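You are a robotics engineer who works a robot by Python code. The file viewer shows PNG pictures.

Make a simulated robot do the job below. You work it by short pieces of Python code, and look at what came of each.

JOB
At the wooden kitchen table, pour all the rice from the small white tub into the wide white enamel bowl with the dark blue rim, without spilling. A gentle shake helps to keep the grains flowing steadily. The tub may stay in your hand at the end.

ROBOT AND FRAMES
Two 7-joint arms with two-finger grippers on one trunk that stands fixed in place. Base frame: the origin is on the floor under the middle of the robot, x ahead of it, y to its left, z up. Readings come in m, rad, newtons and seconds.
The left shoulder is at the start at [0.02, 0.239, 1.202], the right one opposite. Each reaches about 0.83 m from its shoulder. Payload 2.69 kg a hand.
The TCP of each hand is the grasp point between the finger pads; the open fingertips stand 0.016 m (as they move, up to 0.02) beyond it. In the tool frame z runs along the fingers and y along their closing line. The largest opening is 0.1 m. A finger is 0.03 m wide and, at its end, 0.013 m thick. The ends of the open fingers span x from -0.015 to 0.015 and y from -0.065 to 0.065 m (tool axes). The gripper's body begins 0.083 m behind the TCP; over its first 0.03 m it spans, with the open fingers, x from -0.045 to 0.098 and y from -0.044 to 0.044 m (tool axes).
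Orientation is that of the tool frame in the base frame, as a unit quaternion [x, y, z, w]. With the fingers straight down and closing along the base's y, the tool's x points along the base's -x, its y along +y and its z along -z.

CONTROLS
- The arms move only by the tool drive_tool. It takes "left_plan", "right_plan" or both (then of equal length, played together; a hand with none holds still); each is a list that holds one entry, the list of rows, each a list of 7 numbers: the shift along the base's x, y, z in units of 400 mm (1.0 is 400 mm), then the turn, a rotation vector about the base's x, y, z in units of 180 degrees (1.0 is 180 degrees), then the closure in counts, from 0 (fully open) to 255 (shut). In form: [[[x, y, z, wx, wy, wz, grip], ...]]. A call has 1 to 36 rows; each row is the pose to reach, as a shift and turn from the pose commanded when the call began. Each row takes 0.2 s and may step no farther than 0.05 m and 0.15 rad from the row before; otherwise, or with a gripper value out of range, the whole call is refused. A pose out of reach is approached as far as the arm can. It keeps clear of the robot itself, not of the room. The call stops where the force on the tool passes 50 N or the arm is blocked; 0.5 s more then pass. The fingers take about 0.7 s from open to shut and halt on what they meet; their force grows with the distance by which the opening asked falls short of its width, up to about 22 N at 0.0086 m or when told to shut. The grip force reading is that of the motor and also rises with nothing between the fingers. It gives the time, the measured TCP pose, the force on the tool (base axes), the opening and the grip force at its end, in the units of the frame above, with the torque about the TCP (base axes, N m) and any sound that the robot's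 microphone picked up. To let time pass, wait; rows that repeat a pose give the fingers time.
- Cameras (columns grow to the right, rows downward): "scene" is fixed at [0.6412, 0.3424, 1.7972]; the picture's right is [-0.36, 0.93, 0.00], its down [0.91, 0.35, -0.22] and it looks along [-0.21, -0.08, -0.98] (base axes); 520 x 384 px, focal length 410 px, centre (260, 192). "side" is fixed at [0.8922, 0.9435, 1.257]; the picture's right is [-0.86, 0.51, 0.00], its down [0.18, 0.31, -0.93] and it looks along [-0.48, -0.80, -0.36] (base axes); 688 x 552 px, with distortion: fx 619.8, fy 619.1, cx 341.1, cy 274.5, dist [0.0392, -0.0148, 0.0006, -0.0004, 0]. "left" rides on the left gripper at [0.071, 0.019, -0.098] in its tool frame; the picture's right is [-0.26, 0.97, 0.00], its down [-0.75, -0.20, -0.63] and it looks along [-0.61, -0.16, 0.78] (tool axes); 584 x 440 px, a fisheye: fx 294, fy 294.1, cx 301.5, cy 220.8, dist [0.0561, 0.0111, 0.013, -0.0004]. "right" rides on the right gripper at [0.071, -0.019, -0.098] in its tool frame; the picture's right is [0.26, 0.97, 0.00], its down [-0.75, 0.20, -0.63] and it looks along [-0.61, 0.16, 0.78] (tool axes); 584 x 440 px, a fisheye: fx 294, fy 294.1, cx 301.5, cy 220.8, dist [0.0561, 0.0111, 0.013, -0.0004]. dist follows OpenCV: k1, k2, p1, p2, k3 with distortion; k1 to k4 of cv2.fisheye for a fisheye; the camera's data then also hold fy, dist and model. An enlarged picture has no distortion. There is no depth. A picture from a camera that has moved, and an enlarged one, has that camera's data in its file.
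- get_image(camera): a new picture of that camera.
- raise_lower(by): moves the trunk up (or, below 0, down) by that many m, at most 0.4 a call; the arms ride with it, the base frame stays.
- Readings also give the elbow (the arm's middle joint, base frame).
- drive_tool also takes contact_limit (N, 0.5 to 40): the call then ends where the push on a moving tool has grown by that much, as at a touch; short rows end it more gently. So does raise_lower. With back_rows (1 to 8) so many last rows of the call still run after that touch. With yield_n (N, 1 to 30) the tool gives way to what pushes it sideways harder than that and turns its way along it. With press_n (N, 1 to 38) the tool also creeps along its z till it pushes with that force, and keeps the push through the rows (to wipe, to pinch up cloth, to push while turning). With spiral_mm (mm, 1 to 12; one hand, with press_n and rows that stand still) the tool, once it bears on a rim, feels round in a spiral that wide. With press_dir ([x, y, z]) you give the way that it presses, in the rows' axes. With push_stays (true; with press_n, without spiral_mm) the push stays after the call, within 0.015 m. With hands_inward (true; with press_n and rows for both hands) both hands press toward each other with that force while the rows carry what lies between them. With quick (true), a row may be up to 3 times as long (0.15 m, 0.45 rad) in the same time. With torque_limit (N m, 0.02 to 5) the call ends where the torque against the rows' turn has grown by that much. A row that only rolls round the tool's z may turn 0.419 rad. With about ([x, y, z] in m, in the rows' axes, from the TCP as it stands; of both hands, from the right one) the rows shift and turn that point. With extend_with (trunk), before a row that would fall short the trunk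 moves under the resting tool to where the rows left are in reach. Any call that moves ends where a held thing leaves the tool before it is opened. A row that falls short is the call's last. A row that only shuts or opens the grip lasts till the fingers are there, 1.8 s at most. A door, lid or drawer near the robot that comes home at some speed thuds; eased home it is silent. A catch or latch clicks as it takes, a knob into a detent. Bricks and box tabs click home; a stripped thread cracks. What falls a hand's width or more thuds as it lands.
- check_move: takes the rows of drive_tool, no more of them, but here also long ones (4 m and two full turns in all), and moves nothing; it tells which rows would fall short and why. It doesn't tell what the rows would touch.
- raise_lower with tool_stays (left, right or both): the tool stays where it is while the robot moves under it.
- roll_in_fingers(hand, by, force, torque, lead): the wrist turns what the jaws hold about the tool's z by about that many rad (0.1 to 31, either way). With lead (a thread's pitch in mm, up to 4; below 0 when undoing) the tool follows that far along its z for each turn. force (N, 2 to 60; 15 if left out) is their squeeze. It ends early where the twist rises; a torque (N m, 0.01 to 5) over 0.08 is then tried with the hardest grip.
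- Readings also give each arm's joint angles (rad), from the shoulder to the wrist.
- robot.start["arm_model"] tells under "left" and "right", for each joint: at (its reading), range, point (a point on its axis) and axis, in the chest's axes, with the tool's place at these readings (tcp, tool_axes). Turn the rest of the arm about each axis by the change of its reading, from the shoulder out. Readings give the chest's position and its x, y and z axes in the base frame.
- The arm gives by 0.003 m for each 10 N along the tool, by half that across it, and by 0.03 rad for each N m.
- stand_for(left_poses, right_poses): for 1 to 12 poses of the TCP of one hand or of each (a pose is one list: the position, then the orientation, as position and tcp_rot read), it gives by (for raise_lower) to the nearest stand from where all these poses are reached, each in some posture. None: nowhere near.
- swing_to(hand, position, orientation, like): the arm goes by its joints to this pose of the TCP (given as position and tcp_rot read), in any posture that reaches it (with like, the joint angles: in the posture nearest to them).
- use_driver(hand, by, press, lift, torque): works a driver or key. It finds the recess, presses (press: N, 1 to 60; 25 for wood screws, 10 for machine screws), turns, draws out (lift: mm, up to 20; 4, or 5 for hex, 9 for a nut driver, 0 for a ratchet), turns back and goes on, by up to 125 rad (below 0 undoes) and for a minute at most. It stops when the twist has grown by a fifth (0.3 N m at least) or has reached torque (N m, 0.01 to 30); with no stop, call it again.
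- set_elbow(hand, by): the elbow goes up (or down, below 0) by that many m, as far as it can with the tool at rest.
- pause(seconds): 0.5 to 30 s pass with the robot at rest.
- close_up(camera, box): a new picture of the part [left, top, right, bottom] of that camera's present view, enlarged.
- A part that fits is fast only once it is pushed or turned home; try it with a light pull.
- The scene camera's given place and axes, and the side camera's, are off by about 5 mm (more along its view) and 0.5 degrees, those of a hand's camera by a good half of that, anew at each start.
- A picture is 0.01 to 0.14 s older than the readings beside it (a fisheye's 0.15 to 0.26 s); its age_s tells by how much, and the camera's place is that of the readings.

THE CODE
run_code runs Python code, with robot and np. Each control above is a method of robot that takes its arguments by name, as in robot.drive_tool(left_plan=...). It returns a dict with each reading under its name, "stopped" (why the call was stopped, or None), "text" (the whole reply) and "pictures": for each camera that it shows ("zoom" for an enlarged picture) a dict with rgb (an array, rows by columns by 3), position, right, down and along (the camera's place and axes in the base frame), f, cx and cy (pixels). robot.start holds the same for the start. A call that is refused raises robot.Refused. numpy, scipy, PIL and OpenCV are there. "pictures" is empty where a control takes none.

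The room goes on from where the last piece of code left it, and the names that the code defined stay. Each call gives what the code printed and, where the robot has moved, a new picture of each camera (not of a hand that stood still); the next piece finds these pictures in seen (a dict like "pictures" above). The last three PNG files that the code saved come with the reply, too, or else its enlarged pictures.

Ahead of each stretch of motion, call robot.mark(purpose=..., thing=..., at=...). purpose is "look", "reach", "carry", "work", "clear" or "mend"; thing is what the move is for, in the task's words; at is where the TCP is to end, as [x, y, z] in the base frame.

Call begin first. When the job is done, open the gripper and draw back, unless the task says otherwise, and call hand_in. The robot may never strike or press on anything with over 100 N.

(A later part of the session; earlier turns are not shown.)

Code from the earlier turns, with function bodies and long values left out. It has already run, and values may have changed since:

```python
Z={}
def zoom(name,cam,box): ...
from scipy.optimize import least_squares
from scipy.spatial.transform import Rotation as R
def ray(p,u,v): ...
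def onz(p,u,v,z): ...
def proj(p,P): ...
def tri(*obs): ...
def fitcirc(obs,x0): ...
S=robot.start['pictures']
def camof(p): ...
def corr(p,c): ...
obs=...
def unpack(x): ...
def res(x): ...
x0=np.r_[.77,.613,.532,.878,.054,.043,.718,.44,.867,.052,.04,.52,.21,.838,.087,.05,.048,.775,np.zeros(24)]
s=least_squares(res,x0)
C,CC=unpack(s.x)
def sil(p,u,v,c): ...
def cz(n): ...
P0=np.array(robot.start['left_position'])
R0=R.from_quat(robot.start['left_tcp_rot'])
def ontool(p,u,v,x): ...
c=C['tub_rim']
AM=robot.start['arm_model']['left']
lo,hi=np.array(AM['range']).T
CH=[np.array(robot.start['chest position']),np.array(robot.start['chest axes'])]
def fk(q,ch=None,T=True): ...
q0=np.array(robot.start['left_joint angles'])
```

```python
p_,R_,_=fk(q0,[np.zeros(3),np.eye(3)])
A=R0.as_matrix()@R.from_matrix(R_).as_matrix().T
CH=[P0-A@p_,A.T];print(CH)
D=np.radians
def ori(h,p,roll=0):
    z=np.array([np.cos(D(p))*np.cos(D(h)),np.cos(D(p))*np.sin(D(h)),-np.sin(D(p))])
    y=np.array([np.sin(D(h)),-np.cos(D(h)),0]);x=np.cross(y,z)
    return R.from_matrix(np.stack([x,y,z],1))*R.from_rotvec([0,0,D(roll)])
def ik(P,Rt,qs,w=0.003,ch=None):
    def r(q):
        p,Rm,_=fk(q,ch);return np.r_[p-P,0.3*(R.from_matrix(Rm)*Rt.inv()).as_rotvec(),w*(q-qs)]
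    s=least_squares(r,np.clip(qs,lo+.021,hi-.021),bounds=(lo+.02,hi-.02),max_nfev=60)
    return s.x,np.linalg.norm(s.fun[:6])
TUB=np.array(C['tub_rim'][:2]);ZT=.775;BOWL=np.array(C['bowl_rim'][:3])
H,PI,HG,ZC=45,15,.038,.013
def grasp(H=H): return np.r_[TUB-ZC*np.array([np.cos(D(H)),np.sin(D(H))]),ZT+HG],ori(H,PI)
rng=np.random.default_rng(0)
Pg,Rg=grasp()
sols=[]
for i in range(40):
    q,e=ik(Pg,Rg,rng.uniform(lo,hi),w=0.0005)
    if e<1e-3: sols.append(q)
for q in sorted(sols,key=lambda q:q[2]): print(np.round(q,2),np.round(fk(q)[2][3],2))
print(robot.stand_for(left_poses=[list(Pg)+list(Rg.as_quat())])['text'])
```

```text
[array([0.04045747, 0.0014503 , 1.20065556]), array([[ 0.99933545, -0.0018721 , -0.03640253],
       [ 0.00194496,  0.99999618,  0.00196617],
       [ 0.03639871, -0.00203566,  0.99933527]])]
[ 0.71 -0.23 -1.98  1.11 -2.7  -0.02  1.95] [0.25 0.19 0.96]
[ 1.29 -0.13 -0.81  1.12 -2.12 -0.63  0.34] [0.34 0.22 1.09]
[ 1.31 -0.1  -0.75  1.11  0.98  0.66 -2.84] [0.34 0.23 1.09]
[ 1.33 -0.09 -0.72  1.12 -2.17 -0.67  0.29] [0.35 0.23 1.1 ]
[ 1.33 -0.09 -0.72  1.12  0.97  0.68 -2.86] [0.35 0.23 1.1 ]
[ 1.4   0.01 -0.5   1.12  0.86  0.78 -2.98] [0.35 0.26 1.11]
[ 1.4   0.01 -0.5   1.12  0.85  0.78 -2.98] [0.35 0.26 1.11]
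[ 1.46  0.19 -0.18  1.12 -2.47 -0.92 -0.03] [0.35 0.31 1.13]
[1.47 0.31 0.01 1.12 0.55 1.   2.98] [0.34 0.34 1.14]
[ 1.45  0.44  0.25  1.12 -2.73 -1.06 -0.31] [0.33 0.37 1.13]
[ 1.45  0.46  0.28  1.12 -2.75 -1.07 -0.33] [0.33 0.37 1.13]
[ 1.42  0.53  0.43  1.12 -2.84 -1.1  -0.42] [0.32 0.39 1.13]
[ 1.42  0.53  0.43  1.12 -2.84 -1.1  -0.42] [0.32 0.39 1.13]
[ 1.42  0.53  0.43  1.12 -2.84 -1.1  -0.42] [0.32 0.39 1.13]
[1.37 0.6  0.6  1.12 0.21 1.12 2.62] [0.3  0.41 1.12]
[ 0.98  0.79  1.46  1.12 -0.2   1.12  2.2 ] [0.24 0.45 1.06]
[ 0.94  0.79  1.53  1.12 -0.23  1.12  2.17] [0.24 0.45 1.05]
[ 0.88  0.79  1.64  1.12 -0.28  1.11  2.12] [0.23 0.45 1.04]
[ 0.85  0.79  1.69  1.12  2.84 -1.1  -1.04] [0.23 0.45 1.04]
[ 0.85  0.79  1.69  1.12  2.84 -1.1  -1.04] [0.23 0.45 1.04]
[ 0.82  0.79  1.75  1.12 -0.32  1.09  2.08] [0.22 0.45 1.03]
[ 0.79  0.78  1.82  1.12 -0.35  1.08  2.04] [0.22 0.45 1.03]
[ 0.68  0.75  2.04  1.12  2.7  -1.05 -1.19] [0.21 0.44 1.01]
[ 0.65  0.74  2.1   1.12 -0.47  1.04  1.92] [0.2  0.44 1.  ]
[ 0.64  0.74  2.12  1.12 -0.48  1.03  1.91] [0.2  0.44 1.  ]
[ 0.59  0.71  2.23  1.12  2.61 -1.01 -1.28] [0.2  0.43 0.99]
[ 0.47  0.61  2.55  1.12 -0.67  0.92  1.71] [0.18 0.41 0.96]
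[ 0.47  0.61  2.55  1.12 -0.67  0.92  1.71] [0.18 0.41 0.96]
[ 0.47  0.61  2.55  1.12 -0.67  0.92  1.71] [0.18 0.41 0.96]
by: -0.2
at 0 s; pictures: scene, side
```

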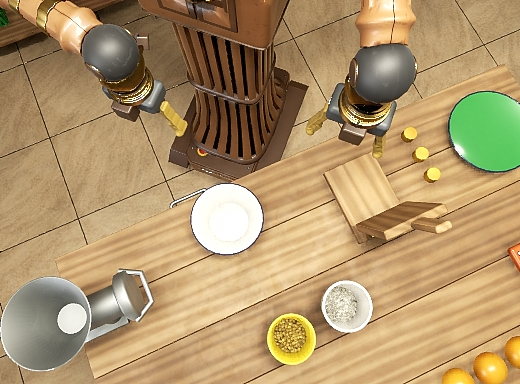

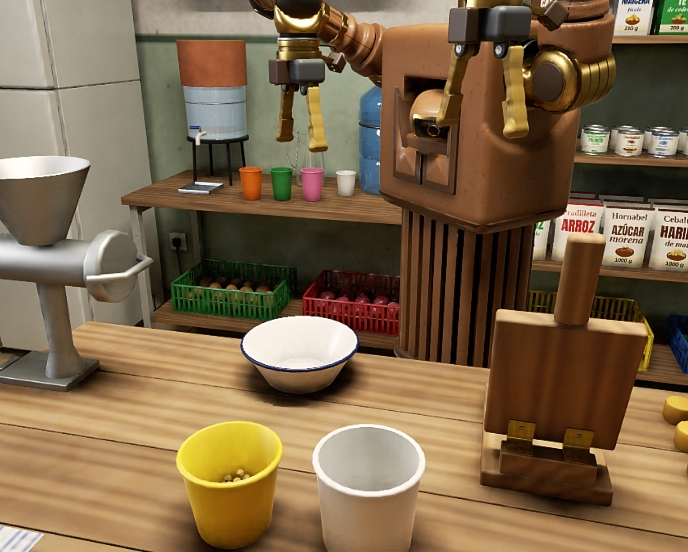

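```python
def u2(a): return np.array([np.cos(D(a)),np.sin(D(a)),0.])
# hand as spheres (tool frame)
HS=[(0.079,0.021,-0.108,.023),(0.05,0.015,-0.12,.012)]+[(0,0,z,.043) for z in(-.13,-.16,-.19,-.21)]+[(x,y,z,.008) for x in(-.017,.017) for y in(-.038,0,.038) for z in(-.089,-.11)]+[(-.039,y,z,.007) for y in(-.012,.012) for z in(-.089,-.11)]
for sg in(-1,1):
    for z in np.linspace(-.075,.016,10):
        for x in(-.007,.007): HS.append((x,sg*(.0545+.24*z),z,.009))
HS=np.array(HS)
def bowl_d(P):
    r=np.linalg.norm(P[:,:2]-BOWL[:2],axis=1);X=np.c_[r,P[:,2]]
    d=[]
    for a,b in[((0,.778),(.049,.778)),((.049,.778),(.085,BOWL[2]))]:
        a=np.array(a);b=np.array(b);t=np.clip((X-a)@(b-a)/((b-a)@(b-a)),0,1);d.append(np.linalg.norm(X-a-t[:,None]*(b-a),axis=1)-.0025)
    return np.min(d,0)
TP=np.array([[ (0.0443+.077*h)*np.cos(a),(0.0443+.077*h)*np.sin(a),h] for h in np.linspace(0,.096,25) for a in np.linspace(0,2*np.pi,72)]+[[.055*np.cos(a),.055*np.sin(a),h] for h in(.097,.102) for a in np.linspace(0,2*np.pi,72)])
def setgrip(Pg,Rg,tub,phi,H):
    global G
    G=dict(Rg=Rg,H=H,phi=phi,tub=Rg.inv().apply(TP+tub-Pg),lip=Rg.inv().apply(tub+.052*u2(H-phi)+[0,0,.101]-Pg),ax=Rg.inv().apply([0,0,1.]),bot=Rg.inv().apply(tub-Pg))
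def pour_ori(th,head):
    u=u2(G['H']-G['phi']);R1=R.from_rotvec(np.cross([0,0,1],u)*D(th))*G['Rg']
    z=R1.apply([0,0,1]);dy=D(head)-np.arctan2(z[1],z[0]);Rz=R.from_rotvec([0,0,dy])
    return Rz*R1,Rz.apply(u)
def pour_pose(th,head,back,dz):
    Rt,u=pour_ori(th,head);L=BOWL-back*u+[0,0,dz]
    return L-Rt.apply(G['lip']),Rt
def clear(P,Rt):
    h=P+Rt.apply(HS[:,:3]);return bowl_d(P+Rt.apply(G['tub'])).min(),(bowl_d(h)-HS[:,3]).min(),(h[:,2]-HS[:,3]).min()-ZT
for phi in(40,50,60):
    setgrip(Pg,Rg,np.r_[TUB,ZT],phi,H);print('phi',phi)
    q=np.array([0.98,0.79,1.46,1.12,-0.2,1.12,2.2])
    for th in(45,60,75,90,100,110,120,130,140):
        for dz in np.arange(-.025,.1,.002):
            P,Rt=pour_pose(th,10,.02,dz);c=clear(P,Rt)
            if min(c)>.013:break
        q,e=ik(P,Rt,q);u=pour_ori(th,10)[1]
        print(th,round(dz,3),np.round(c,3),np.round(P,3),'pitch',round(-np.degrees(np.arcsin(Rt.apply([0,0,1])[2]))),'psi',round(np.degrees(np.arctan2(u[1],u[0]))),np.round(q,2),np.round(fk(q)[2][3],2),round(e,4))
```

```text
phi 40
45 0.077 [0.014 0.024 0.084] [0.446 0.289 0.91 ] pitch 45 psi -51 [1.36 1.15 1.25 2.32 0.3  1.26 1.01] [0.19 0.52 1.16] 0.0001
60 0.049 [0.014 0.017 0.073] [0.471 0.303 0.904] pitch 50 psi -67 [1.48 1.13 1.2  2.2  0.49 1.14 0.55] [0.2  0.52 1.17] 0.0
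75 0.029 [0.014 0.014 0.073] [0.504 0.306 0.906] pitch 51 psi -85 [1.58 1.06 1.12 2.07 0.59 1.06 0.1 ] [0.22 0.51 1.19] 0.0
90 0.013 [0.015 0.013 0.073] [0.531 0.292 0.908] pitch 48 psi -103 [ 1.64  0.96  1.04  2.01  0.53  1.04 -0.18] [0.25 0.49 1.2 ] 0.0
100 0.003 [0.017 0.013 0.074] [0.539 0.279 0.908] pitch 43 psi -112 [ 1.64  0.9   0.99  2.01  0.41  1.07 -0.28] [0.26 0.48 1.2 ] 0.0
110 -0.005 [0.02  0.015 0.075] [0.541 0.265 0.908] pitch 37 psi -119 [ 1.63  0.84  0.94  2.02  0.27  1.14 -0.33] [0.27 0.46 1.19] 0.0
120 -0.015 [0.022 0.014 0.074] [0.538 0.25  0.903] pitch 31 psi -124 [ 1.59  0.77  0.89  2.03  0.1   1.25 -0.35] [0.29 0.45 1.18] 0.0
130 -0.025 [0.025 0.014 0.07 ] [0.531 0.237 0.896] pitch 24 psi -127 [ 1.54  0.7   0.84  2.02 -0.05  1.39 -0.36] [0.3  0.43 1.17] 0.0
140 -0.025 [0.023 0.014 0.051] [0.522 0.225 0.896] pitch 16 psi -130 [ 1.5   0.62  0.79  2.01 -0.17  1.55 -0.4 ] [0.31 0.41 1.16] 0.0
phi 50
45 0.077 [0.014 0.018 0.079] [0.46  0.298 0.908] pitch 38 psi -61 [1.34 1.15 1.21 2.29 0.12 1.24 1.01] [0.19 0.52 1.15] 0.0001
60 0.055 [0.019 0.015 0.073] [0.481 0.307 0.909] pitch 42 psi -73 [1.46 1.13 1.15 2.21 0.27 1.15 0.63] [0.2  0.52 1.17] 0.0
75 0.037 [0.022 0.014 0.074] [0.505 0.305 0.912] pitch 42 psi -87 [1.55 1.07 1.08 2.13 0.32 1.11 0.3 ] [0.22 0.51 1.18] 0.0
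90 0.021 [0.023 0.014 0.075] [0.524 0.293 0.915] pitch 38 psi -99 [1.6  0.98 1.   2.09 0.26 1.12 0.06] [0.24 0.49 1.19] 0.0
100 0.011 [0.024 0.014 0.075] [0.531 0.281 0.915] pitch 35 psi -106 [ 1.61  0.92  0.95  2.08  0.17  1.16 -0.04] [0.26 0.48 1.19] 0.0
110 0.001 [0.025 0.015 0.075] [0.533 0.268 0.913] pitch 30 psi -112 [ 1.59  0.85  0.9   2.07  0.06  1.24 -0.11] [0.27 0.47 1.18] 0.0
120 -0.009 [0.027 0.015 0.074] [0.531 0.254 0.908] pitch 24 psi -116 [ 1.56  0.77  0.85  2.05 -0.05  1.35 -0.16] [0.29 0.45 1.18] 0.0
130 -0.021 [0.027 0.013 0.063] [0.526 0.24  0.899] pitch 18 psi -119 [ 1.52  0.68  0.8   2.02 -0.16  1.48 -0.21] [0.3  0.43 1.16] 0.0
140 -0.015 [0.028 0.013 0.052] [0.519 0.227 0.905] pitch 12 psi -121 [ 1.49  0.61  0.75  2.01 -0.23  1.62 -0.29] [0.31 0.41 1.15] 0.0
phi 60
45 0.077 [0.014 0.015 0.075] [0.473 0.305 0.907] pitch 32 psi -69 [ 1.3   1.13  1.18  2.25 -0.06  1.25  1.05] [0.19 0.52 1.15] 0.0001
60 0.061 [0.024 0.014 0.074] [0.489 0.309 0.913] pitch 33 psi -79 [1.41 1.12 1.13 2.21 0.03 1.19 0.73] [0.2  0.52 1.16] 0.0
75 0.041 [0.026 0.013 0.072] [0.507 0.305 0.914] pitch 32 psi -88 [1.48 1.06 1.06 2.15 0.04 1.18 0.47] [0.22 0.51 1.17] 0.0
90 0.027 [0.029 0.015 0.076] [0.52  0.293 0.919] pitch 29 psi -97 [ 1.53  0.99  0.99  2.12 -0.01  1.22  0.25] [0.24 0.49 1.17] 0.0
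100 0.015 [0.028 0.013 0.074] [0.525 0.282 0.917] pitch 26 psi -102 [ 1.53  0.92  0.94  2.1  -0.07  1.28  0.15] [0.25 0.48 1.17] 0.0
110 0.005 [0.029 0.014 0.074] [0.526 0.27  0.915] pitch 21 psi -106 [ 1.52  0.85  0.89  2.08 -0.14  1.36  0.06] [0.27 0.47 1.17] 0.0
120 -0.005 [0.03  0.014 0.074] [0.525 0.256 0.91 ] pitch 17 psi -109 [ 1.5   0.77  0.84  2.05 -0.22  1.46 -0.03] [0.29 0.45 1.16] 0.0
130 -0.011 [0.033 0.013 0.061] [0.521 0.242 0.908] pitch 12 psi -111 [ 1.47  0.68  0.8   2.02 -0.28  1.58 -0.12] [0.3  0.43 1.15] 0.0
140 0.001 [0.037 0.014 0.058] [0.516 0.228 0.92 ] pitch 6 psi -113 [ 1.48  0.61  0.76  2.02 -0.31  1.7  -0.23] [0.31 0.41 1.15] 0.0
at 0 s; pictures: none, as the robot has not moved
```

```python
def boxpts(o,a,b,c,n=12):
    g=np.linspace(0,1,n);return np.array([np.array(o)+i*np.array(a)+j*np.array(b)+k*np.array(c) for i in g for j in g for k in(0,1)])
OB={'pbase':boxpts([.322,.389,.775],[.138,.138,0],[-.1,.1,0],[0,0,.03]),
'lid':boxpts([.445,.517,.80],[-.1,.098,0],[.024,.024,.195],[-.018,-.018,0.004]),
'handle':boxpts([.434,.577,.99],[-.027,.027,0],[.017,.017,.10],[-.018,-.018,0.004]),
'tub':TP[::5]+np.r_[TUB,ZT],
'yel':np.array([[.7184+(.0374+.17*h)*np.cos(a),.4418+(.0374+.17*h)*np.sin(a),ZT+h] for h in np.linspace(0,.09,10) for a in np.linspace(0,6.28,40)]),
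'rhand':np.r_[boxpts([.41,-.02,1.09],[0,.135,0],[0,0,.1],[.035,0,0]),boxpts([.33,0,1.19],[.15,0,0],[0,0,.18],[0,.095,0])]}
from scipy.spatial import cKDTree
KD={k:cKDTree(v) for k,v in OB.items()}
def clr(P,Rt,pts=None,skip=(),extra=None):
    c=P+Rt.apply(HS[:,:3]);r=HS[:,3]
    if pts is not None:
        f=np.array([pts[3]+t*(pts[5]-pts[3]) for t in np.linspace(0,1,10)]);c=np.r_[c,f];r=np.r_[r,np.linspace(.065,.045,10)]
    if extra is not None: c=np.r_[c,P+Rt.apply(extra)];r=np.r_[r,np.zeros(len(extra))]
    o={k:round(float((KD[k].query(c)[0]-r).min()),3) for k in KD if k not in skip}
    o['bowl']=round(float((bowl_d(c)-r).min()),3);o['table']=round(float((c[:,2]-r).min()-ZT),3)
    return o
Ppre=Pg-.085*u2(H)+[0,0,.055]
qpre,e=ik(Ppre,Rg,np.array([1.1,.85,1.25,1.6,0,1,2.2]));print(Ppre,np.round(qpre,2),e)
for t in np.linspace(0,1,11):
    p,Rm,pts=fk(q0+t*(qpre-q0));print(round(t,1),np.round(p,3),np.round(Rm[:,2],2),round(np.linalg.norm(np.cross(p-P0,Ppre-P0))/np.linalg.norm(Ppre-P0),3),clr(p,R.from_matrix(Rm),pts))
qg,e=ik(Pg,Rg,qpre);print(np.round(qg,2),clr(Pg,Rg,fk(qg)[2]))
def rows(poses,Pc,Rc,g):
    return [[list((P-Pc)/.4)+list((Rt*Rc.inv()).as_rotvec()/np.pi)+[g] for P,Rt in poses]]
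print(robot.stand_for(left_poses=[list(Ppre)+list(Rg.as_quat())])['text'])
setgrip(Pg,Rg,np.r_[TUB,ZT],40,H)
for th,dz in((60,.05),(135,-.018)):
    P,Rt=pour_pose(th,10,.02,dz);print(robot.stand_for(left_poses=[list(P)+list(Rt.as_quat())])['text'])
path=[(lambda o:(o[0],R.from_matrix(o[1])))(fk(q0+t*(qpre-q0))) for t in np.linspace(0,1,31)[1:]]+[(Pg,Rg)]
print(robot.check_move(left_plan=rows(path,P0,R0,0))['text'])
```

```text
[0.54215853 0.46202265 0.868     ] [ 1.15  0.94  1.26  1.65 -0.11  1.49  2.2 ] 2.140347313687306e-05
0.0 [0.367 0.387 1.171] [-0. -0. -1.] 0.0 {'pbase': 0.341, 'lid': 0.182, 'handle': 0.147, 'tub': 0.333, 'yel': 0.403, 'rhand': 0.208, 'bowl': 0.327, 'table': 0.371}
0.1 [0.432 0.353 1.107] [ 0.1  -0.03 -0.99] 0.058 {'pbase': 0.279, 'lid': 0.136, 'handle': 0.153, 'tub': 0.256, 'yel': 0.315, 'rhand': 0.17, 'bowl': 0.25, 'table': 0.304}
0.2 [0.484 0.305 1.046] [ 0.21 -0.12 -0.97] 0.121 {'pbase': 0.238, 'lid': 0.157, 'handle': 0.2, 'tub': 0.209, 'yel': 0.246, 'rhand': 0.14, 'bowl': 0.188, 'table': 0.235}
0.3 [0.523 0.255 0.996] [ 0.33 -0.24 -0.91] 0.184 {'pbase': 0.236, 'lid': 0.213, 'handle': 0.243, 'tub': 0.205, 'yel': 0.213, 'rhand': 0.118, 'bowl': 0.114, 'table': 0.175}
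0.4 [0.555 0.213 0.961] [ 0.47 -0.33 -0.82] 0.236 {'pbase': 0.264, 'lid': 0.231, 'handle': 0.239, 'tub': 0.237, 'yel': 0.216, 'rhand': 0.078, 'bowl': 0.084, 'table': 0.13}
0.5 [0.582 0.19  0.938] [ 0.62 -0.36 -0.7 ] 0.267 {'pbase': 0.277, 'lid': 0.22, 'handle': 0.219, 'tub': 0.247, 'yel': 0.232, 'rhand': 0.071, 'bowl': 0.061, 'table': 0.102}
0.6 [0.605 0.195 0.923] [ 0.76 -0.3  -0.58] 0.271 {'pbase': 0.256, 'lid': 0.197, 'handle': 0.19, 'tub': 0.236, 'yel': 0.195, 'rhand': 0.088, 'bowl': 0.03, 'table': 0.086}
0.7 [0.619 0.23  0.909] [ 0.87 -0.13 -0.48] 0.244 {'pbase': 0.224, 'lid': 0.17, 'handle': 0.16, 'tub': 0.206, 'yel': 0.135, 'rhand': 0.118, 'bowl': 0.017, 'table': 0.078}
0.8 [0.618 0.292 0.893] [ 0.91  0.11 -0.4 ] 0.186 {'pbase': 0.188, 'lid': 0.146, 'handle': 0.141, 'tub': 0.122, 'yel': 0.074, 'rhand': 0.147, 'bowl': 0.022, 'table': 0.073}
0.9 [0.593 0.374 0.878] [ 0.85  0.4  -0.34] 0.102 {'pbase': 0.15, 'lid': 0.131, 'handle': 0.135, 'tub': 0.038, 'yel': 0.072, 'rhand': 0.181, 'bowl': 0.041, 'table': 0.07}
1.0 [0.542 0.462 0.868] [ 0.68  0.68 -0.26] 0.0 {'pbase': 0.065, 'lid': 0.047, 'handle': 0.13, 'tub': 0.036, 'yel': 0.062, 'rhand': 0.221, 'bowl': 0.067, 'table': 0.071}
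[ 1.08  0.77  1.26  1.12 -0.12  1.14  2.29] {'pbase': 0.06, 'lid': 0.062, 'handle': 0.102, 'tub': -0.0, 'yel': 0.027, 'rhand': 0.271, 'bowl': 0.055, 'table': 0.016}
by: 0.0
by: 0.0
by: 0.0
every row is in reach
at 0 s; pictures: scene, side
```

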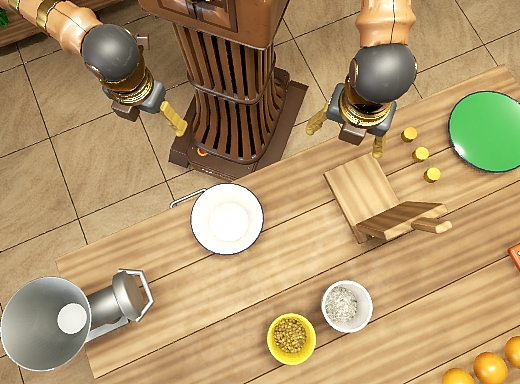

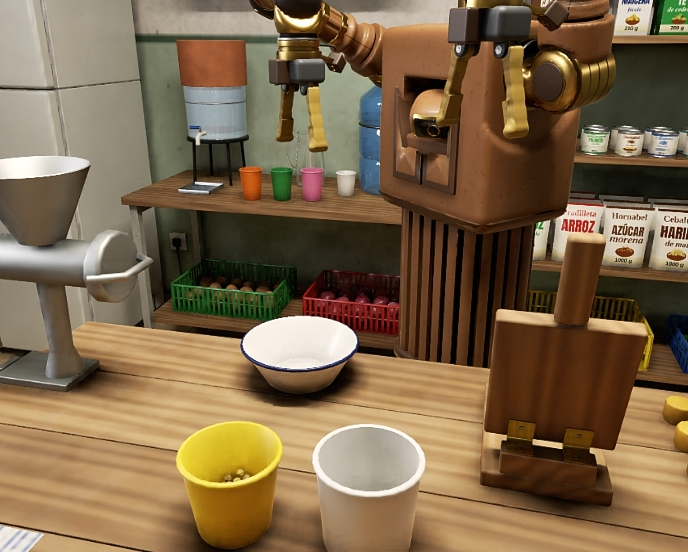

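```python
from scipy.spatial.transform import Slerp
def lerp(a,b,t): return a[0]+t*(b[0]-a[0]),R.from_rotvec(t*(b[1]*a[1].inv()).as_rotvec())*a[1]
print('angle',np.degrees((Rg*R0.inv()).magnitude()))
tail=lambda hd:[(Pg,Rg),(Pg+[-.02,-.04,.1],Rg)]+[pour_pose(th,hd,.02,dz) for th,dz in((45,.08),(60,.052),(75,.031),(90,.015),(105,0),(120,-.012),(138,-.018))]
ts=np.linspace(0,1,21)[1:]
cands={'geo':[lerp((P0,R0),(Ppre,Rg),t) for t in ts],
'ccw':[(P0+t*(Ppre-P0),ori(-180+225*t,90-75*t)) for t in ts],
'ccw2':[(P0+t*(Ppre-P0),ori(-180+225*t,90-75*t**3)) for t in ts],
'cw':[(P0+t*(Ppre-P0),ori(180-135*t,90-75*t)) for t in ts]}
rv=(Rg*R0.inv()).as_rotvec();rv2=rv*(1-2*np.pi/np.linalg.norm(rv))
cands['long']=[(P0+t*(Ppre-P0),R.from_rotvec(rv2*t)*R0) for t in ts]
for k,pa in cands.items():
    print('==',k,robot.check_move(left_plan=rows(pa+tail(10),P0,R0,0))['text'])
    q=q0.copy()
    for i,(P,Rt) in enumerate(pa+tail(10)):
        q,e=ik(P,Rt,q)
        if i%3==2 or i>=19: print(i,np.round(q,2),round(e,3),np.round(fk(q)[2][3],2),min(clr(P,Rt,fk(q)[2],skip=('tub',)).items(),key=lambda a:a[1]))
```

```text
angle 144.7193583733756
== geo left hand would fall short: row 11 (row 11: the arm would meet the robot's body; short by 0.017 m and 0.122 rad; another posture of the arm reaches the last pose; with extend_with the robot looks for a place from which the rows are in reach)
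2 [ 2.8   0.01 -0.35  1.93 -0.17 -0.86 -0.51] 0.0 [0.18 0.25 1.49] ('handle', 0.116)
5 [ 2.62 -0.11 -0.33  1.94 -0.34 -0.67 -0.56] 0.0 [0.23 0.21 1.46] ('rhand', 0.098)
8 [ 2.39 -0.29 -0.4   1.94 -0.5  -0.46 -0.55] 0.0 [0.28 0.16 1.41] ('rhand', 0.024)
11 [ 2.17 -0.38 -0.45  1.92 -1.13 -0.35 -0.07] 0.0 [0.31 0.13 1.35] ('rhand', -0.022)
14 [ 1.95 -0.38 -0.47  1.86 -1.82 -0.51  0.41] 0.0 [0.33 0.13 1.28] ('rhand', -0.027)
17 [ 1.71 -0.35 -0.54  1.75 -2.15 -0.73  0.51] 0.0 [0.35 0.14 1.21] ('rhand', -0.015)
19 [ 1.55 -0.31 -0.62  1.65 -2.3  -0.85  0.49] 0.0 [0.35 0.16 1.17] ('rhand', 0.002)
20 [ 1.34 -0.07 -0.66  1.12 -2.2  -0.7   0.26] 0.0 [0.35 0.24 1.1 ] ('table', 0.016)
21 [ 1.67 -0.25 -0.63  1.59 -2.36 -0.76  0.41] 0.0 [0.36 0.18 1.2 ] ('rhand', 0.018)
22 [ 2.02  0.81  0.45  2.32 -2.84 -1.11 -1.62] 0.002 [0.26 0.46 1.27] ('bowl', 0.027)
23 [ 2.15  0.67  0.29  2.2  -2.74 -0.85 -1.9 ] 0.0 [0.28 0.43 1.31] ('bowl', 0.02)
24 [ 2.18  0.46  0.18  2.08 -2.75 -0.66 -2.14] 0.0 [0.3  0.38 1.34] ('bowl', 0.015)
25 [ 2.16  0.3   0.12  2.01 -2.84 -0.65 -2.3 ] 0.0 [0.32 0.33 1.34] ('bowl', 0.015)
26 [ 2.07  0.36  0.25  2.01 -2.84 -0.88 -2.7 ] 0.0 [0.32 0.35 1.32] ('bowl', 0.015)
27 [ 2.02 -0.1   0.03  2.03 -2.84 -1.05 -2.43] 0.01 [0.34 0.21 1.31] ('bowl', 0.017)
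28 [ 1.88 -0.25 -0.02  2.03 -2.78 -1.39 -2.52] 0.0 [0.35 0.16 1.26] ('rhand', 0.001)
== ccw left hand would fall short: row 23, 24, 25, 26, 27, 28, 29 (row 23: joint 7 at its end (1 is at the shoulder); short by 0.216 m and 4.695 rad; another posture of the arm reaches the last pose; with extend_with the robot looks for a place from which the rows are in reach)
2 [ 2.69  0.08 -0.5   1.74  0.19 -1.15 -0.  ] 0.0 [0.21 0.28 1.48] ('handle', 0.135)
5 [ 2.49  0.21 -0.56  1.57  0.43 -1.27  0.38] 0.0 [0.25 0.32 1.43] ('handle', 0.104)
8 [ 2.4   0.37 -0.57  1.56  0.73 -1.19  0.66] 0.0 [0.26 0.37 1.4 ] ('handle', 0.054)
11 [ 2.41  0.56 -0.5   1.73  1.15 -0.87  0.69] 0.0 [0.24 0.42 1.38] ('handle', 0.033)
14 [ 2.3   0.66 -0.35  1.93  2.14 -0.78  0.11] 0.0 [0.25 0.45 1.34] ('lid', 0.019)
17 [ 0.89  1.26  1.62  1.9   2.84 -1.02 -1.18] 0.011 [0.14 0.54 1.12] ('lid', 0.034)
19 [ 0.62  0.92  2.01  1.65  2.78 -1.41 -1.28] 0.0 [0.17 0.48 1.03] ('lid', 0.047)
20 [ 0.7   0.76  1.99  1.12  2.72 -1.06 -1.17] 0.0 [0.21 0.44 1.01] ('table', 0.016)
21 [ 0.68  0.91  2.13  1.59  2.84 -1.32 -1.43] 0.0 [0.19 0.48 1.04] ('yel', 0.041)
22 [ 0.07  0.63  2.55  2.32  2.84 -1.51 -2.84] 0.075 [0.08 0.42 0.93] ('bowl', 0.027)
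23 [ 0.1   0.78  2.45  2.24  2.84 -1.37 -2.98] 0.112 [0.08 0.45 0.96] ('bowl', 0.02)
24 [ 0.46  1.08  1.98  2.14  2.84 -1.13 -2.98] 0.134 [0.13 0.51 1.05] ('bowl', 0.015)
25 [ 2.08 -0.36 -0.38  2.01  2.84 -0.65 -1.07] 0.001 [0.32 0.14 1.32] ('rhand', -0.024)
26 [ 2.05 -0.38 -0.41  1.99  2.84 -0.74 -1.36] 0.029 [0.32 0.13 1.31] ('rhand', -0.029)
27 [ 2.02 -0.38 -0.43  2.01  2.84 -0.91 -1.62] 0.07 [0.33 0.13 1.3 ] ('rhand', -0.029)
28 [ 1.75  0.45  0.27  2.02  2.84 -1.49 -2.98] 0.069 [0.34 0.37 1.22] ('bowl', 0.019)
== ccw2 left hand would fall short: row 23, 24, 25, 26, 27, 28, 29 (row 23: joint 7 at its end (1 is at the shoulder); short by 0.217 m and 4.695 rad; another posture of the arm reaches the last pose; with extend_with the robot looks for a place from which the rows are in reach)
2 [ 2.78  0.02 -0.5   1.9   0.21 -0.91 -0.02] 0.0 [0.18 0.26 1.49] ('handle', 0.133)
5 [ 2.58 -0.   -0.58  1.81  0.43 -0.9   0.4 ] 0.0 [0.24 0.25 1.46] ('lid', 0.126)
8 [ 2.4   0.04 -0.63  1.71  0.65 -0.92  0.81] 0.0 [0.28 0.27 1.42] ('lid', 0.093)
11 [ 2.31  0.15 -0.61  1.69  0.94 -0.82  1.12] 0.0 [0.29 0.3  1.39] ('lid', 0.057)
14 [ 2.3   0.34 -0.45  1.83  1.65 -0.49  0.89] 0.0 [0.29 0.36 1.38] ('lid', 0.025)
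17 [ 1.6  -0.37 -1.    1.9   2.84 -0.97  1.33] 0.018 [0.35 0.15 1.19] ('rhand', -0.013)
19 [ 0.41 -0.38 -2.31  1.65  2.76 -0.33  2.98] 0.019 [0.17 0.14 0.92] ('lid', 0.047)
20 [ 0.69 -0.23 -2.02  1.12  2.66 -0.02  2.91] 0.0 [0.25 0.19 0.96] ('table', 0.016)
21 [ 0.6  -0.38 -2.24  1.59  2.62 -0.38  2.98] 0.007 [0.22 0.14 0.95] ('yel', 0.041)
22 [ 0.46 -0.38 -2.55  2.19  2.84 -1.76  1.85] 0.084 [0.19 0.14 0.94] ('bowl', 0.027)
23 [ 0.47 -0.38 -2.55  2.1   2.84 -1.7   1.51] 0.051 [0.19 0.14 0.94] ('bowl', 0.02)
24 [ 0.5  -0.38 -2.55  1.99  2.84 -1.62  1.12] 0.036 [0.2  0.14 0.94] ('bowl', 0.015)
25 [ 0.55 -0.38 -2.55  1.9   2.84 -1.52  0.75] 0.047 [0.22 0.14 0.95] ('bowl', 0.015)
26 [ 0.57 -0.38 -2.55  1.82  2.84 -1.4   0.45] 0.078 [0.22 0.14 0.95] ('bowl', 0.015)
27 [ 0.57 -0.38 -2.55  1.74  2.84 -1.22  0.23] 0.121 [0.22 0.14 0.95] ('bowl', 0.017)
28 [ 0.49 -0.38 -2.55  1.45  2.84 -0.55  0.12] 0.175 [0.2  0.14 0.94] ('bowl', 0.019)
== cw every row is in reach
2 [ 2.76  0.15 -0.32  1.79 -0.15 -1.08 -0.62] 0.0 [0.19 0.3  1.48] ('handle', 0.115)
5 [ 2.54  0.12 -0.25  1.67 -0.32 -1.09 -0.8 ] 0.0 [0.25 0.29 1.45] ('lid', 0.083)
8 [ 2.37  0.03 -0.22  1.63 -0.5  -0.99 -0.91] 0.0 [0.29 0.26 1.41] ('lid', 0.068)
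11 [ 2.2  -0.13 -0.28  1.66 -0.73 -0.77 -0.9 ] 0.0 [0.32 0.21 1.36] ('rhand', 0.048)
14 [ 1.95 -0.38 -0.52  1.72 -1.02 -0.43 -0.62] 0.0 [0.33 0.13 1.29] ('rhand', -0.027)
17 [ 1.74 -0.35 -0.54  1.72 -2.01 -0.62  0.24] 0.0 [0.35 0.14 1.22] ('rhand', -0.017)
19 [ 1.57 -0.28 -0.59  1.65 -2.31 -0.88  0.46] 0.0 [0.35 0.17 1.17] ('rhand', 0.008)
20 [ 1.36 -0.05 -0.63  1.12 -2.22 -0.72  0.24] 0.0 [0.35 0.24 1.1 ] ('table', 0.016)
21 [ 1.68 -0.22 -0.59  1.59 -2.36 -0.78  0.38] 0.0 [0.36 0.18 1.21] ('rhand', 0.023)
22 [ 2.02  0.81  0.45  2.32 -2.84 -1.11 -1.62] 0.002 [0.26 0.47 1.27] ('bowl', 0.027)
23 [ 2.14  0.67  0.29  2.2  -2.74 -0.85 -1.91] 0.0 [0.28 0.43 1.31] ('bowl', 0.02)
24 [ 2.18  0.46  0.18  2.08 -2.75 -0.66 -2.14] 0.0 [0.3  0.38 1.34] ('bowl', 0.015)
25 [ 2.16  0.3   0.12  2.01 -2.83 -0.66 -2.3 ] 0.0 [0.32 0.33 1.34] ('bowl', 0.015)
26 [ 2.07  0.36  0.25  2.01 -2.84 -0.88 -2.7 ] 0.0 [0.32 0.35 1.32] ('bowl', 0.015)
27 [ 2.02 -0.1   0.03  2.03 -2.84 -1.05 -2.43] 0.01 [0.34 0.21 1.31] ('bowl', 0.017)
28 [ 1.88 -0.25 -0.02  2.03 -2.78 -1.39 -2.52] 0.0 [0.35 0.16 1.26] ('rhand', 0.001)
== long left hand would fall short: row 17 (row 17: the arm would meet the robot's body; short by 0.005 m and 1.868 rad; another posture of the arm reaches the last pose; with extend_with the robot looks for a place from which the rows are in reach)
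2 [ 2.93  0.29 -0.51  1.95  0.3  -0.85 -0.33] 0.0 [0.14 0.35 1.49] ('handle', 0.127)
5 [ 2.95  0.59 -0.54  2.01  0.6  -0.6  -0.32] 0.0 [0.12 0.43 1.45] ('lid', 0.099)
8 [ 2.95  0.91 -0.56  2.08  1.36 -0.42 -0.82] 0.0 [0.1  0.5  1.38] ('handle', 0.081)
11 [ 2.69  1.14 -0.37  2.11  2.18 -0.69 -1.36] 0.0 [0.12 0.54 1.3 ] ('lid', 0.056)
14 [ 2.    1.13  0.22  2.03  2.55 -1.16 -1.23] 0.0 [0.18 0.53 1.23] ('lid', 0.034)
17 [ 1.35  1.07  0.97  1.84  2.84 -1.4  -1.1 ] 0.0 [0.21 0.51 1.14] ('lid', 0.039)
19 [ 0.75  0.95  1.83  1.65  2.84 -1.43 -1.2 ] 0.0 [0.19 0.49 1.05] ('lid', 0.047)
20 [ 0.79  0.78  1.81  1.12  2.79 -1.09 -1.09] 0.0 [0.22 0.45 1.03] ('table', 0.016)
21 [ 0.68  0.91  2.13  1.59  2.84 -1.32 -1.43] 0.0 [0.19 0.48 1.04] ('yel', 0.041)
22 [ 0.07  0.63  2.55  2.32  2.84 -1.51 -2.84] 0.075 [0.08 0.42 0.93] ('bowl', 0.027)
23 [ 0.1   0.78  2.45  2.24  2.84 -1.37 -2.98] 0.112 [0.08 0.45 0.96] ('bowl', 0.02)
24 [ 0.46  1.08  1.98  2.14  2.84 -1.13 -2.98] 0.134 [0.13 0.51 1.05] ('bowl', 0.015)
25 [ 2.08 -0.36 -0.38  2.01  2.84 -0.65 -1.07] 0.001 [0.32 0.14 1.32] ('rhand', -0.024)
26 [ 2.05 -0.38 -0.41  1.99  2.84 -0.74 -1.36] 0.029 [0.32 0.13 1.31] ('rhand', -0.029)
27 [ 2.02 -0.38 -0.43  2.01  2.84 -0.91 -1.62] 0.07 [0.33 0.13 1.3 ] ('rhand', -0.029)
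28 [ 1.75  0.45  0.27  2.02  2.84 -1.49 -2.98] 0.069 [0.34 0.37 1.22] ('bowl', 0.019)
at 0 s; pictures: scene, side
```

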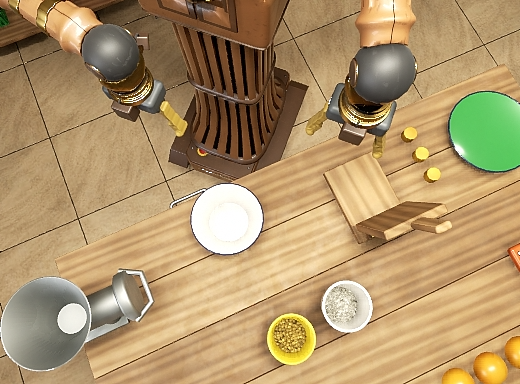

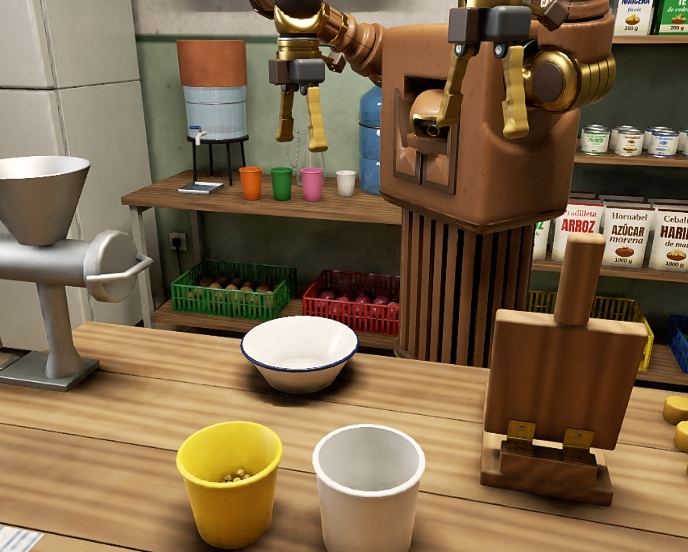

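```python
out=[]
for Pw in([.53,.42,.97],[.52,.38,.98],[.50,.36,1.0],[.53,.44,.93]):
  Pw=np.array(Pw)
  for h,p in((45,15),(30,20),(15,25)):
    for q3 in(.5,.9,1.3):
        Rw=ori(h,p);qw,e=ik(Pw,Rw,np.array([1.9-.45*q3,.5+.4*q3,q3,1.9,0,1.3,2.9-.5*q3]))
        dev=0;cm=(9,'')
        for t in np.linspace(0,1,15):
            p_,Rm,pts=fk(q0+t*(qw-q0));dev=max(dev,np.linalg.norm(np.cross(p_-P0,Pw-P0))/np.linalg.norm(Pw-P0))
            cm=min(cm,min((v,k) for k,v in clr(p_,R.from_matrix(Rm),pts).items()))
        print(Pw,h,p,np.round(qw,2),round(e,3),round(dev,3),cm)
```

```text
[0.53 0.42 0.97] 45 15 [1.88 0.74 0.54 1.96 0.33 1.61 2.48] 0.0 0.126 (0.062, 'lid')
[0.53 0.42 0.97] 45 15 [1.65 0.92 0.89 1.96 0.16 1.67 2.23] 0.0 0.182 (0.062, 'lid')
[0.53 0.42 0.97] 45 15 [1.37 1.01 1.25 1.96 0.03 1.69 2.04] 0.0 0.246 (0.032, 'rhand')
[0.53 0.42 0.97] 30 20 [2.04 0.85 0.37 2.06 0.12 1.33 2.43] 0.0 0.095 (0.066, 'lid')
[0.53 0.42 0.97] 30 20 [1.73 1.1  0.83 2.06 0.03 1.36 2.1 ] 0.0 0.173 (0.066, 'lid')
[0.53 0.42 0.97] 30 20 [ 1.41  1.18  1.24  2.06 -0.02  1.36  1.93] 0.0 0.244 (0.03, 'rhand')
[0.53 0.42 0.97] 15 25 [ 2.23  0.88  0.13  2.07 -0.09  0.99  2.47] 0.0 0.054 (0.066, 'lid')
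[0.53 0.42 0.97] 15 25 [ 1.8   1.28  0.83  2.07 -0.02  0.97  1.9 ] 0.0 0.176 (0.066, 'lid')
[0.53 0.42 0.97] 15 25 [1.44 1.34 1.25 2.07 0.   0.97 1.76] 0.0 0.246 (0.038, 'rhand')
[0.52 0.38 0.98] 45 15 [1.87 0.68 0.6  2.02 0.4  1.72 2.49] 0.0 0.111 (0.081, 'rhand')
[0.52 0.38 0.98] 45 15 [1.65 0.85 0.92 2.02 0.22 1.8  2.24] 0.0 0.158 (0.046, 'rhand')
[0.52 0.38 0.98] 45 15 [1.38 0.93 1.26 2.02 0.06 1.82 2.04] 0.0 0.219 (0.024, 'rhand')
[0.52 0.38 0.98] 30 20 [2.02 0.79 0.44 2.14 0.2  1.45 2.43] 0.0 0.082 (0.09, 'lid')
[0.52 0.38 0.98] 30 20 [1.74 1.02 0.85 2.14 0.08 1.49 2.12] 0.0 0.149 (0.049, 'rhand')
[0.52 0.38 0.98] 30 20 [1.42 1.11 1.24 2.14 0.01 1.5  1.93] 0.0 0.219 (0.016, 'rhand')
[0.52 0.38 0.98] 15 25 [ 2.21  0.84  0.21  2.17 -0.    1.11  2.42] 0.0 0.048 (0.095, 'lid')
[0.52 0.38 0.98] 15 25 [1.81 1.21 0.82 2.17 0.02 1.11 1.92] 0.0 0.151 (0.061, 'rhand')
[0.52 0.38 0.98] 15 25 [1.45 1.28 1.25 2.17 0.03 1.11 1.76] 0.0 0.224 (0.021, 'rhand')
[0.5  0.36 1.  ] 45 15 [1.91 0.67 0.63 2.13 0.45 1.81 2.49] 0.0 0.098 (0.067, 'rhand')
[0.5  0.36 1.  ] 45 15 [1.68 0.84 0.94 2.13 0.26 1.9  2.24] 0.0 0.142 (0.031, 'rhand')
[0.5  0.36 1.  ] 45 15 [1.41 0.92 1.27 2.13 0.08 1.93 2.03] 0.0 0.201 (0.013, 'rhand')
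[0.5  0.36 1.  ] 30 20 [2.06 0.78 0.46 2.25 0.24 1.54 2.42] 0.0 0.071 (0.08, 'rhand')
[0.5  0.36 1.  ] 30 20 [1.77 1.02 0.87 2.25 0.12 1.59 2.1 ] 0.0 0.135 (0.034, 'rhand')
[0.5  0.36 1.  ] 30 20 [1.44 1.11 1.25 2.25 0.04 1.61 1.91] 0.0 0.203 (0.002, 'rhand')
[0.5  0.36 1.  ] 15 25 [2.28 0.83 0.21 2.29 0.05 1.18 2.4 ] 0.0 0.038 (0.103, 'lid')
[0.5  0.36 1.  ] 15 25 [1.83 1.23 0.85 2.29 0.06 1.21 1.88] 0.0 0.144 (0.045, 'rhand')
[0.5  0.36 1.  ] 15 25 [1.47 1.29 1.27 2.29 0.06 1.22 1.73] 0.0 0.213 (0.007, 'rhand')
[0.53 0.44 0.93] 45 15 [1.78 0.74 0.52 1.87 0.27 1.56 2.54] 0.0 0.138 (0.047, 'lid')
[0.53 0.44 0.93] 45 15 [1.57 0.92 0.86 1.87 0.1  1.61 2.3 ] 0.0 0.191 (0.047, 'lid')
[0.53 0.44 0.93] 45 15 [ 1.3   1.01  1.22  1.87 -0.03  1.61  2.11] 0.0 0.253 (0.047, 'lid')
[0.53 0.44 0.93] 30 20 [1.92 0.85 0.36 1.96 0.04 1.3  2.51] 0.0 0.104 (0.052, 'lid')
[0.53 0.44 0.93] 30 20 [ 1.65  1.09  0.8   1.96 -0.06  1.3   2.2 ] 0.0 0.176 (0.052, 'lid')
[0.53 0.44 0.93] 30 20 [ 1.34  1.17  1.2   1.96 -0.11  1.28  2.02] 0.0 0.247 (0.052, 'lid')
[0.53 0.44 0.93] 15 25 [ 2.08  0.92  0.18  1.97 -0.2   0.98  2.52] 0.0 0.067 (0.046, 'tub')
[0.53 0.44 0.93] 15 25 [ 1.72  1.25  0.78  1.97 -0.15  0.91  2.05] 0.0 0.172 (0.046, 'tub')
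[0.53 0.44 0.93] 15 25 [ 1.37  1.32  1.2   1.97 -0.13  0.89  1.89] 0.0 0.245 (0.046, 'tub')
at 0 s; pictures: none, as the robot has not moved
```

```python
def show(r):
    print('stopped',r['stopped'])
    for k in('clock','left_position','left_tcp_rot','left_force','left_ft_torque','left_gripper_width','left_finger_force','left_joint angles','left_elbow','chest position'): print(k,r.get(k))
    for k in r:
        if 'sound' in k.lower() or 'heard' in k.lower(): print(k,r[k])
Pw=np.array([.52,.385,.98]);Rw=ori(30,20)
qw,e=ik(Pw,Rw,np.array([2.02,.8,.44,2.13,.2,1.44,2.43]))
robot.mark(purpose='reach',thing='small white tub',at=[float(v) for v in Pg])
r=robot.swing_to(hand='left',position=Pw.tolist(),orientation=Rw.as_quat().tolist(),like=qw.tolist())
print(r['text']);Pc,Rc=Pw,Rw
```

```text
clock: 4.3
left_position: [0.5208, 0.3851, 0.9805]
left_tcp_rot: [0.793, 0.212, 0.552, -0.146]
left_force: [0.6, 0.1, -0.7]
left_ft_torque: [-0.01, -0.02, 0.03]
left_gripper_width: 0.1001
left_finger_force: 0.0
left_joint angles: [2.016, 0.831, 0.457, 2.14, 0.178, 1.431, 2.389]
left_elbow: [0.2353, 0.4703, 1.2727]
right_position: [0.4288, 0.047, 1.1095]
right_tcp_rot: [0.0, 1.0, -0.001, 0.0]
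right_force: [0.8, -0.2, -0.5]
right_ft_torque: [-0.01, -0.05, 0.04]
right_gripper_width: 0.1
right_finger_force: 0.1
right_joint angles: [2.037, 0.08, 1.368, 1.496, 2.033, 1.459, -1.801]
right_elbow: [0.3115, -0.2378, 1.3441]
trunk travel left (down, up): [-0.429, 0.261]
chest position: [0.0221, -0.0004, 1.2017]
chest axes: [[0.9999, 0.0002, -0.0173], [-0.0002, 1.0, 0.0], [0.0173, 0.0, 0.9999]]
at 4 s; pictures: scene, left, side
```

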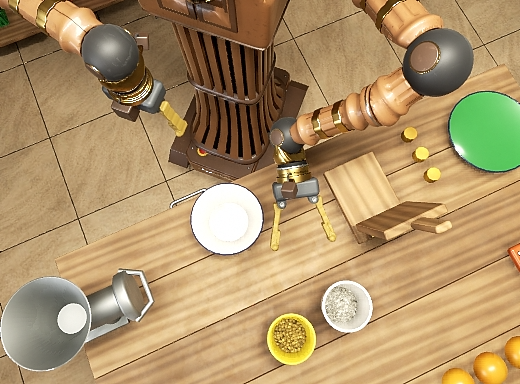

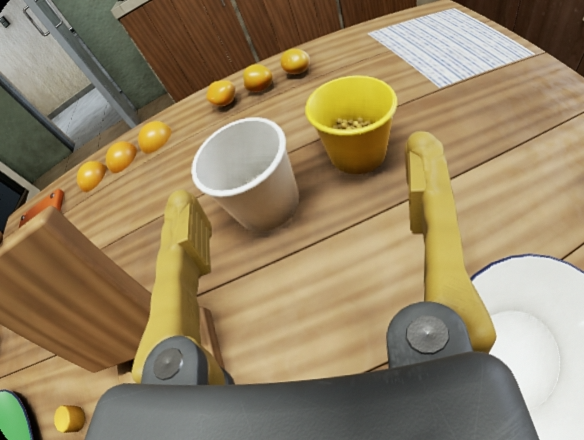

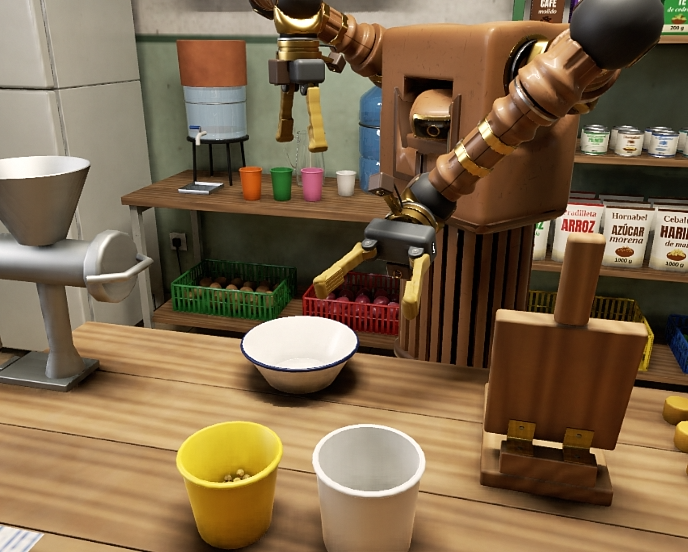

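```python
r1=r;S1=dict(seen)
zoom('l1_tub','left',[180,100,315,245]);zoom('s1_gr','scene',[255,170,350,260]);zoom('d1_gr','side',[305,200,450,325])
```

```text
l1_tub {'position': array([0.4701, 0.3355, 1.0801]), 'right': array([ 0.4028, -0.8828, -0.2415]), 'down': array([-0.8378, -0.2494, -0.4858]), 'along': array([ 0.3686,  0.3979, -0.8401]), 'f': 1082.1, 'cx': 512.3, 'cy': 490.0, 'age_s': 0.192, 'rgb': (584, 584, 3)}
s1_gr {'position': array([0.6412, 0.3424, 1.7972]), 'right': array([-0.3573,  0.934 ,  0.    ]), 'down': array([ 0.9109,  0.3485, -0.2208]), 'along': array([-0.2062, -0.0789, -0.9753]), 'f': 1750.9, 'cx': 78.7, 'cy': 93.9, 'age_s': 0.09, 'rgb': (384, 520, 3)}
d1_gr {'position': array([0.8922, 0.9435, 1.257 ]), 'right': array([-0.8587,  0.5124,  0.    ]), 'down': array([ 0.1826,  0.3059, -0.9344]), 'along': array([-0.4788, -0.8024, -0.3563]), 'f': 2714.7, 'cx': 184.6, 'cy': 326.5, 'age_s': 0.082, 'rgb': (548, 688, 3)}
at 4 s; pictures: l1_tub.png, s1_gr.png, d1_gr.png
```

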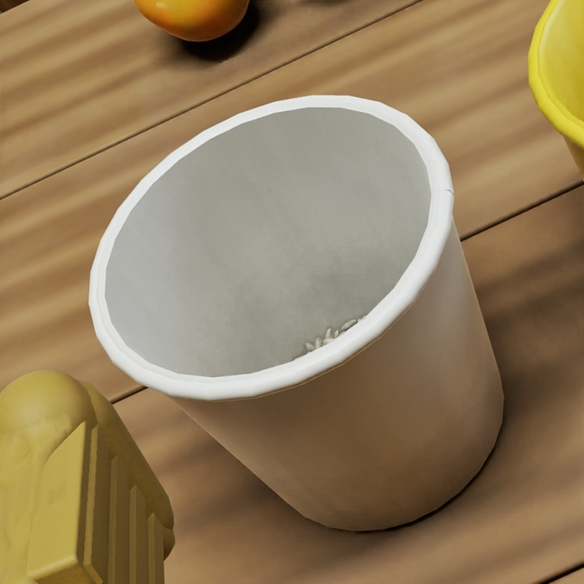

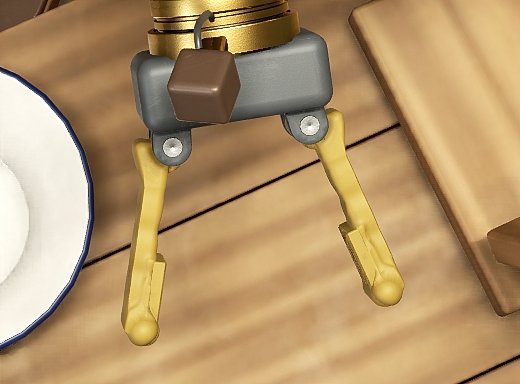

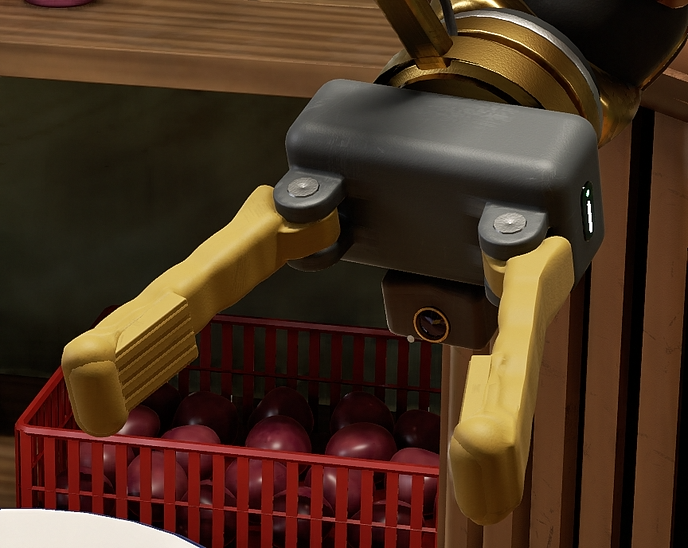

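```python
def camof(p):
    for k in('scene','side','right'):
        if np.allclose(S[k]['position'],p['position'],atol=3e-3): return k
    return 'left'
def corr(p,c):
    q=dict(p);B=np.stack([p['right'],p['down'],p['along']],1)
    q['position']=np.array(p['position'])+B@c[:3];B2=B@R.from_rotvec(c[3:]).as_matrix()
    q['right'],q['down'],q['along']=B2.T
    return q
obs['tub_rim'].append((Z['l1_tub'],[(89,300),(454,195),(320,95),(215,400),(160,165),(380,335),(120,366),(410,118)]))
obs['tub_bot'].append((Z['l1_tub'],[(503,410),(470,481),(410,521),(355,531),(310,520)]))
obs['yel_rim'].append((S1['left'],[(305,110),(398,100),(351,75.5),(352,135)]))
obs['bowl_rim'].append((S1['left'],[(472,276),(500,259),(530,253.5),(570,263)]))
def pose(r): return np.array(r['left_position']),R.from_quat(r['left_tcp_rot'])
piv=[(Z['sd_f'],(P0,R0),-1,-1,(212,68)),(Z['sd_f'],(P0,R0),-1,1,(409,73)),(Z['lf_f2'],(P0,R0),1,1,(243,468)),(Z['lf_f1'],(P0,R0),1,-1,(257,455)),
(Z['s1_gr'],pose(r1),1,1,(173,148)),(Z['s1_gr'],pose(r1),1,-1,(310,125)),(Z['d1_gr'],pose(r1),1,1,(303,186)),(Z['d1_gr'],pose(r1),1,-1,(510,222))]
def res2(x):
    rr=list(res(x[:-3]));cc=unpack(x[:-3])[1]
    for p,(P,Rt),sx,sy,uv in piv:
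        o,d=ray(corr(p,cc[camof(p)]),*uv);X=P+Rt.apply([sx*x[-3],sy*x[-2],x[-1]])
        rr+=list(np.cross(X-o,d)/(.0002 if camof(p)=='left' else .0006))
    return np.array(rr)
def refit():
    global C,CC,s
    s=least_squares(res2,np.r_[x0,.015,.03,-.07]);C,CC=unpack(s.x[:-3])
    for k,v in C.items(): print(k,np.round(v,4))
    for k,v in CC.items(): print(k,np.round(v,4))
    print('piv',s.x[-3:],'rms',np.sqrt(np.mean(s.fun**2)),np.abs(s.fun).max())
    print(np.round(np.sqrt(np.diag(np.linalg.inv(s.jac.T@s.jac)))[:18],4))
refit()
for u,v in[(150,275),(527,285),(163,390),(511,390),(175,495),(495,495)]: print('sd',sil(Z['sd_tub'],u,v,C['tub_rim']))
for u,v in[(460,238),(485,335),(500,385),(185,412),(250,470),(298,512)]: print('l1',sil(Z['l1_tub'],u,v,C['tub_rim']))
for n,z,uv,x in[('pad top','lf_f2',(196,176),.012),('pad top far','lf_f2',(198,260),-.012),('pad bot','lf_f2',(194,100),.012),('pad top','lf_f1',(326,156),.012),('pad top far','lf_f1',(378,224),-.012),('pad bot','lf_f1',(336,66),.012),('pad bot far','lf_f1',(381,135),-.012)]:
    print(n,ontool(cz(z),*uv,x))
P1,R1=pose(r1)
for a,b in[((164,262),(187,298)),((343,233),(471,357)),((141,330),(85,350)),((388,291),(478,440))]:
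    X,e=tri((cz('s1_gr'),*a),(cz('d1_gr'),*b));print(np.round(R1.inv().apply(X-P1),4),e)
```

```text
tub_rim [0.6103 0.5308 0.8792 0.0547]
tub_bot [0.6103 0.5308 0.7826 0.0439]
yel_rim [0.7172 0.4416 0.8697 0.0527]
yel_bot [0.7172 0.4416 0.7826 0.0374]
bowl_rim [0.5195 0.2101 0.8391 0.0869]
bowl_bot [0.5195 0.2101 0.7806 0.0502]
bowl_in [0.5195 0.2101 0.7835 0.0487]
scene [ 0.0012  0.0035 -0.0036  0.0112 -0.0031  0.0022]
side [ 0.0019 -0.0041  0.0016 -0.0042  0.0023 -0.0032]
left [ 0.0014  0.0019 -0.0047 -0.0029 -0.001   0.001 ]
right [ 0.0005  0.001   0.0016 -0.0002  0.0002  0.0003]
piv [ 0.01314578  0.03176751 -0.07388963] rms 0.67017938651418 2.154281392337321
[0.0016 0.0009 0.0006 0.0013 0.0002 0.0005 0.0011 0.0005 0.0012 0.0002
 0.0006 0.0009 0.0006 0.0014 0.0003 0.0011 0.0004 0.0016]
sd (np.float64(0.8596), np.float64(0.0506))
sd (np.float64(0.8613), np.float64(0.0503))
sd (np.float64(0.8206), np.float64(0.0474))
sd (np.float64(0.8258), np.float64(0.0477))
sd (np.float64(0.7834), np.float64(0.0444))
sd (np.float64(0.7887), np.float64(0.045))
l1 (np.float64(0.8491), np.float64(0.0495))
l1 (np.float64(0.8028), np.float64(0.0447))
l1 (np.float64(0.774), np.float64(0.0424))
l1 (np.float64(0.8476), np.float64(0.0496))
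l1 (np.float64(0.8087), np.float64(0.0467))
l1 (np.float64(0.7747), np.float64(0.044))
pad top [ 0.012   0.0425 -0.0207]
pad top far [-0.012   0.0434 -0.0173]
pad bot [0.012  0.0499 0.0061]
pad top [ 0.012  -0.0421 -0.0215]
pad top far [-0.012  -0.045  -0.0168]
pad bot [ 0.012  -0.0508  0.0105]
pad bot far [-0.012  -0.0526  0.0143]
[ 0.0097  0.0428 -0.0219] [0.0003, 0.0003]
[ 0.0086 -0.0418 -0.0222] [0.0007, 0.0007]
[0.0114 0.0582 0.0078] [0.0, 0.0]
[ 0.0103 -0.058   0.0083] [0.0002, 0.0002]
at 4 s; pictures: none, as the robot has not moved
```

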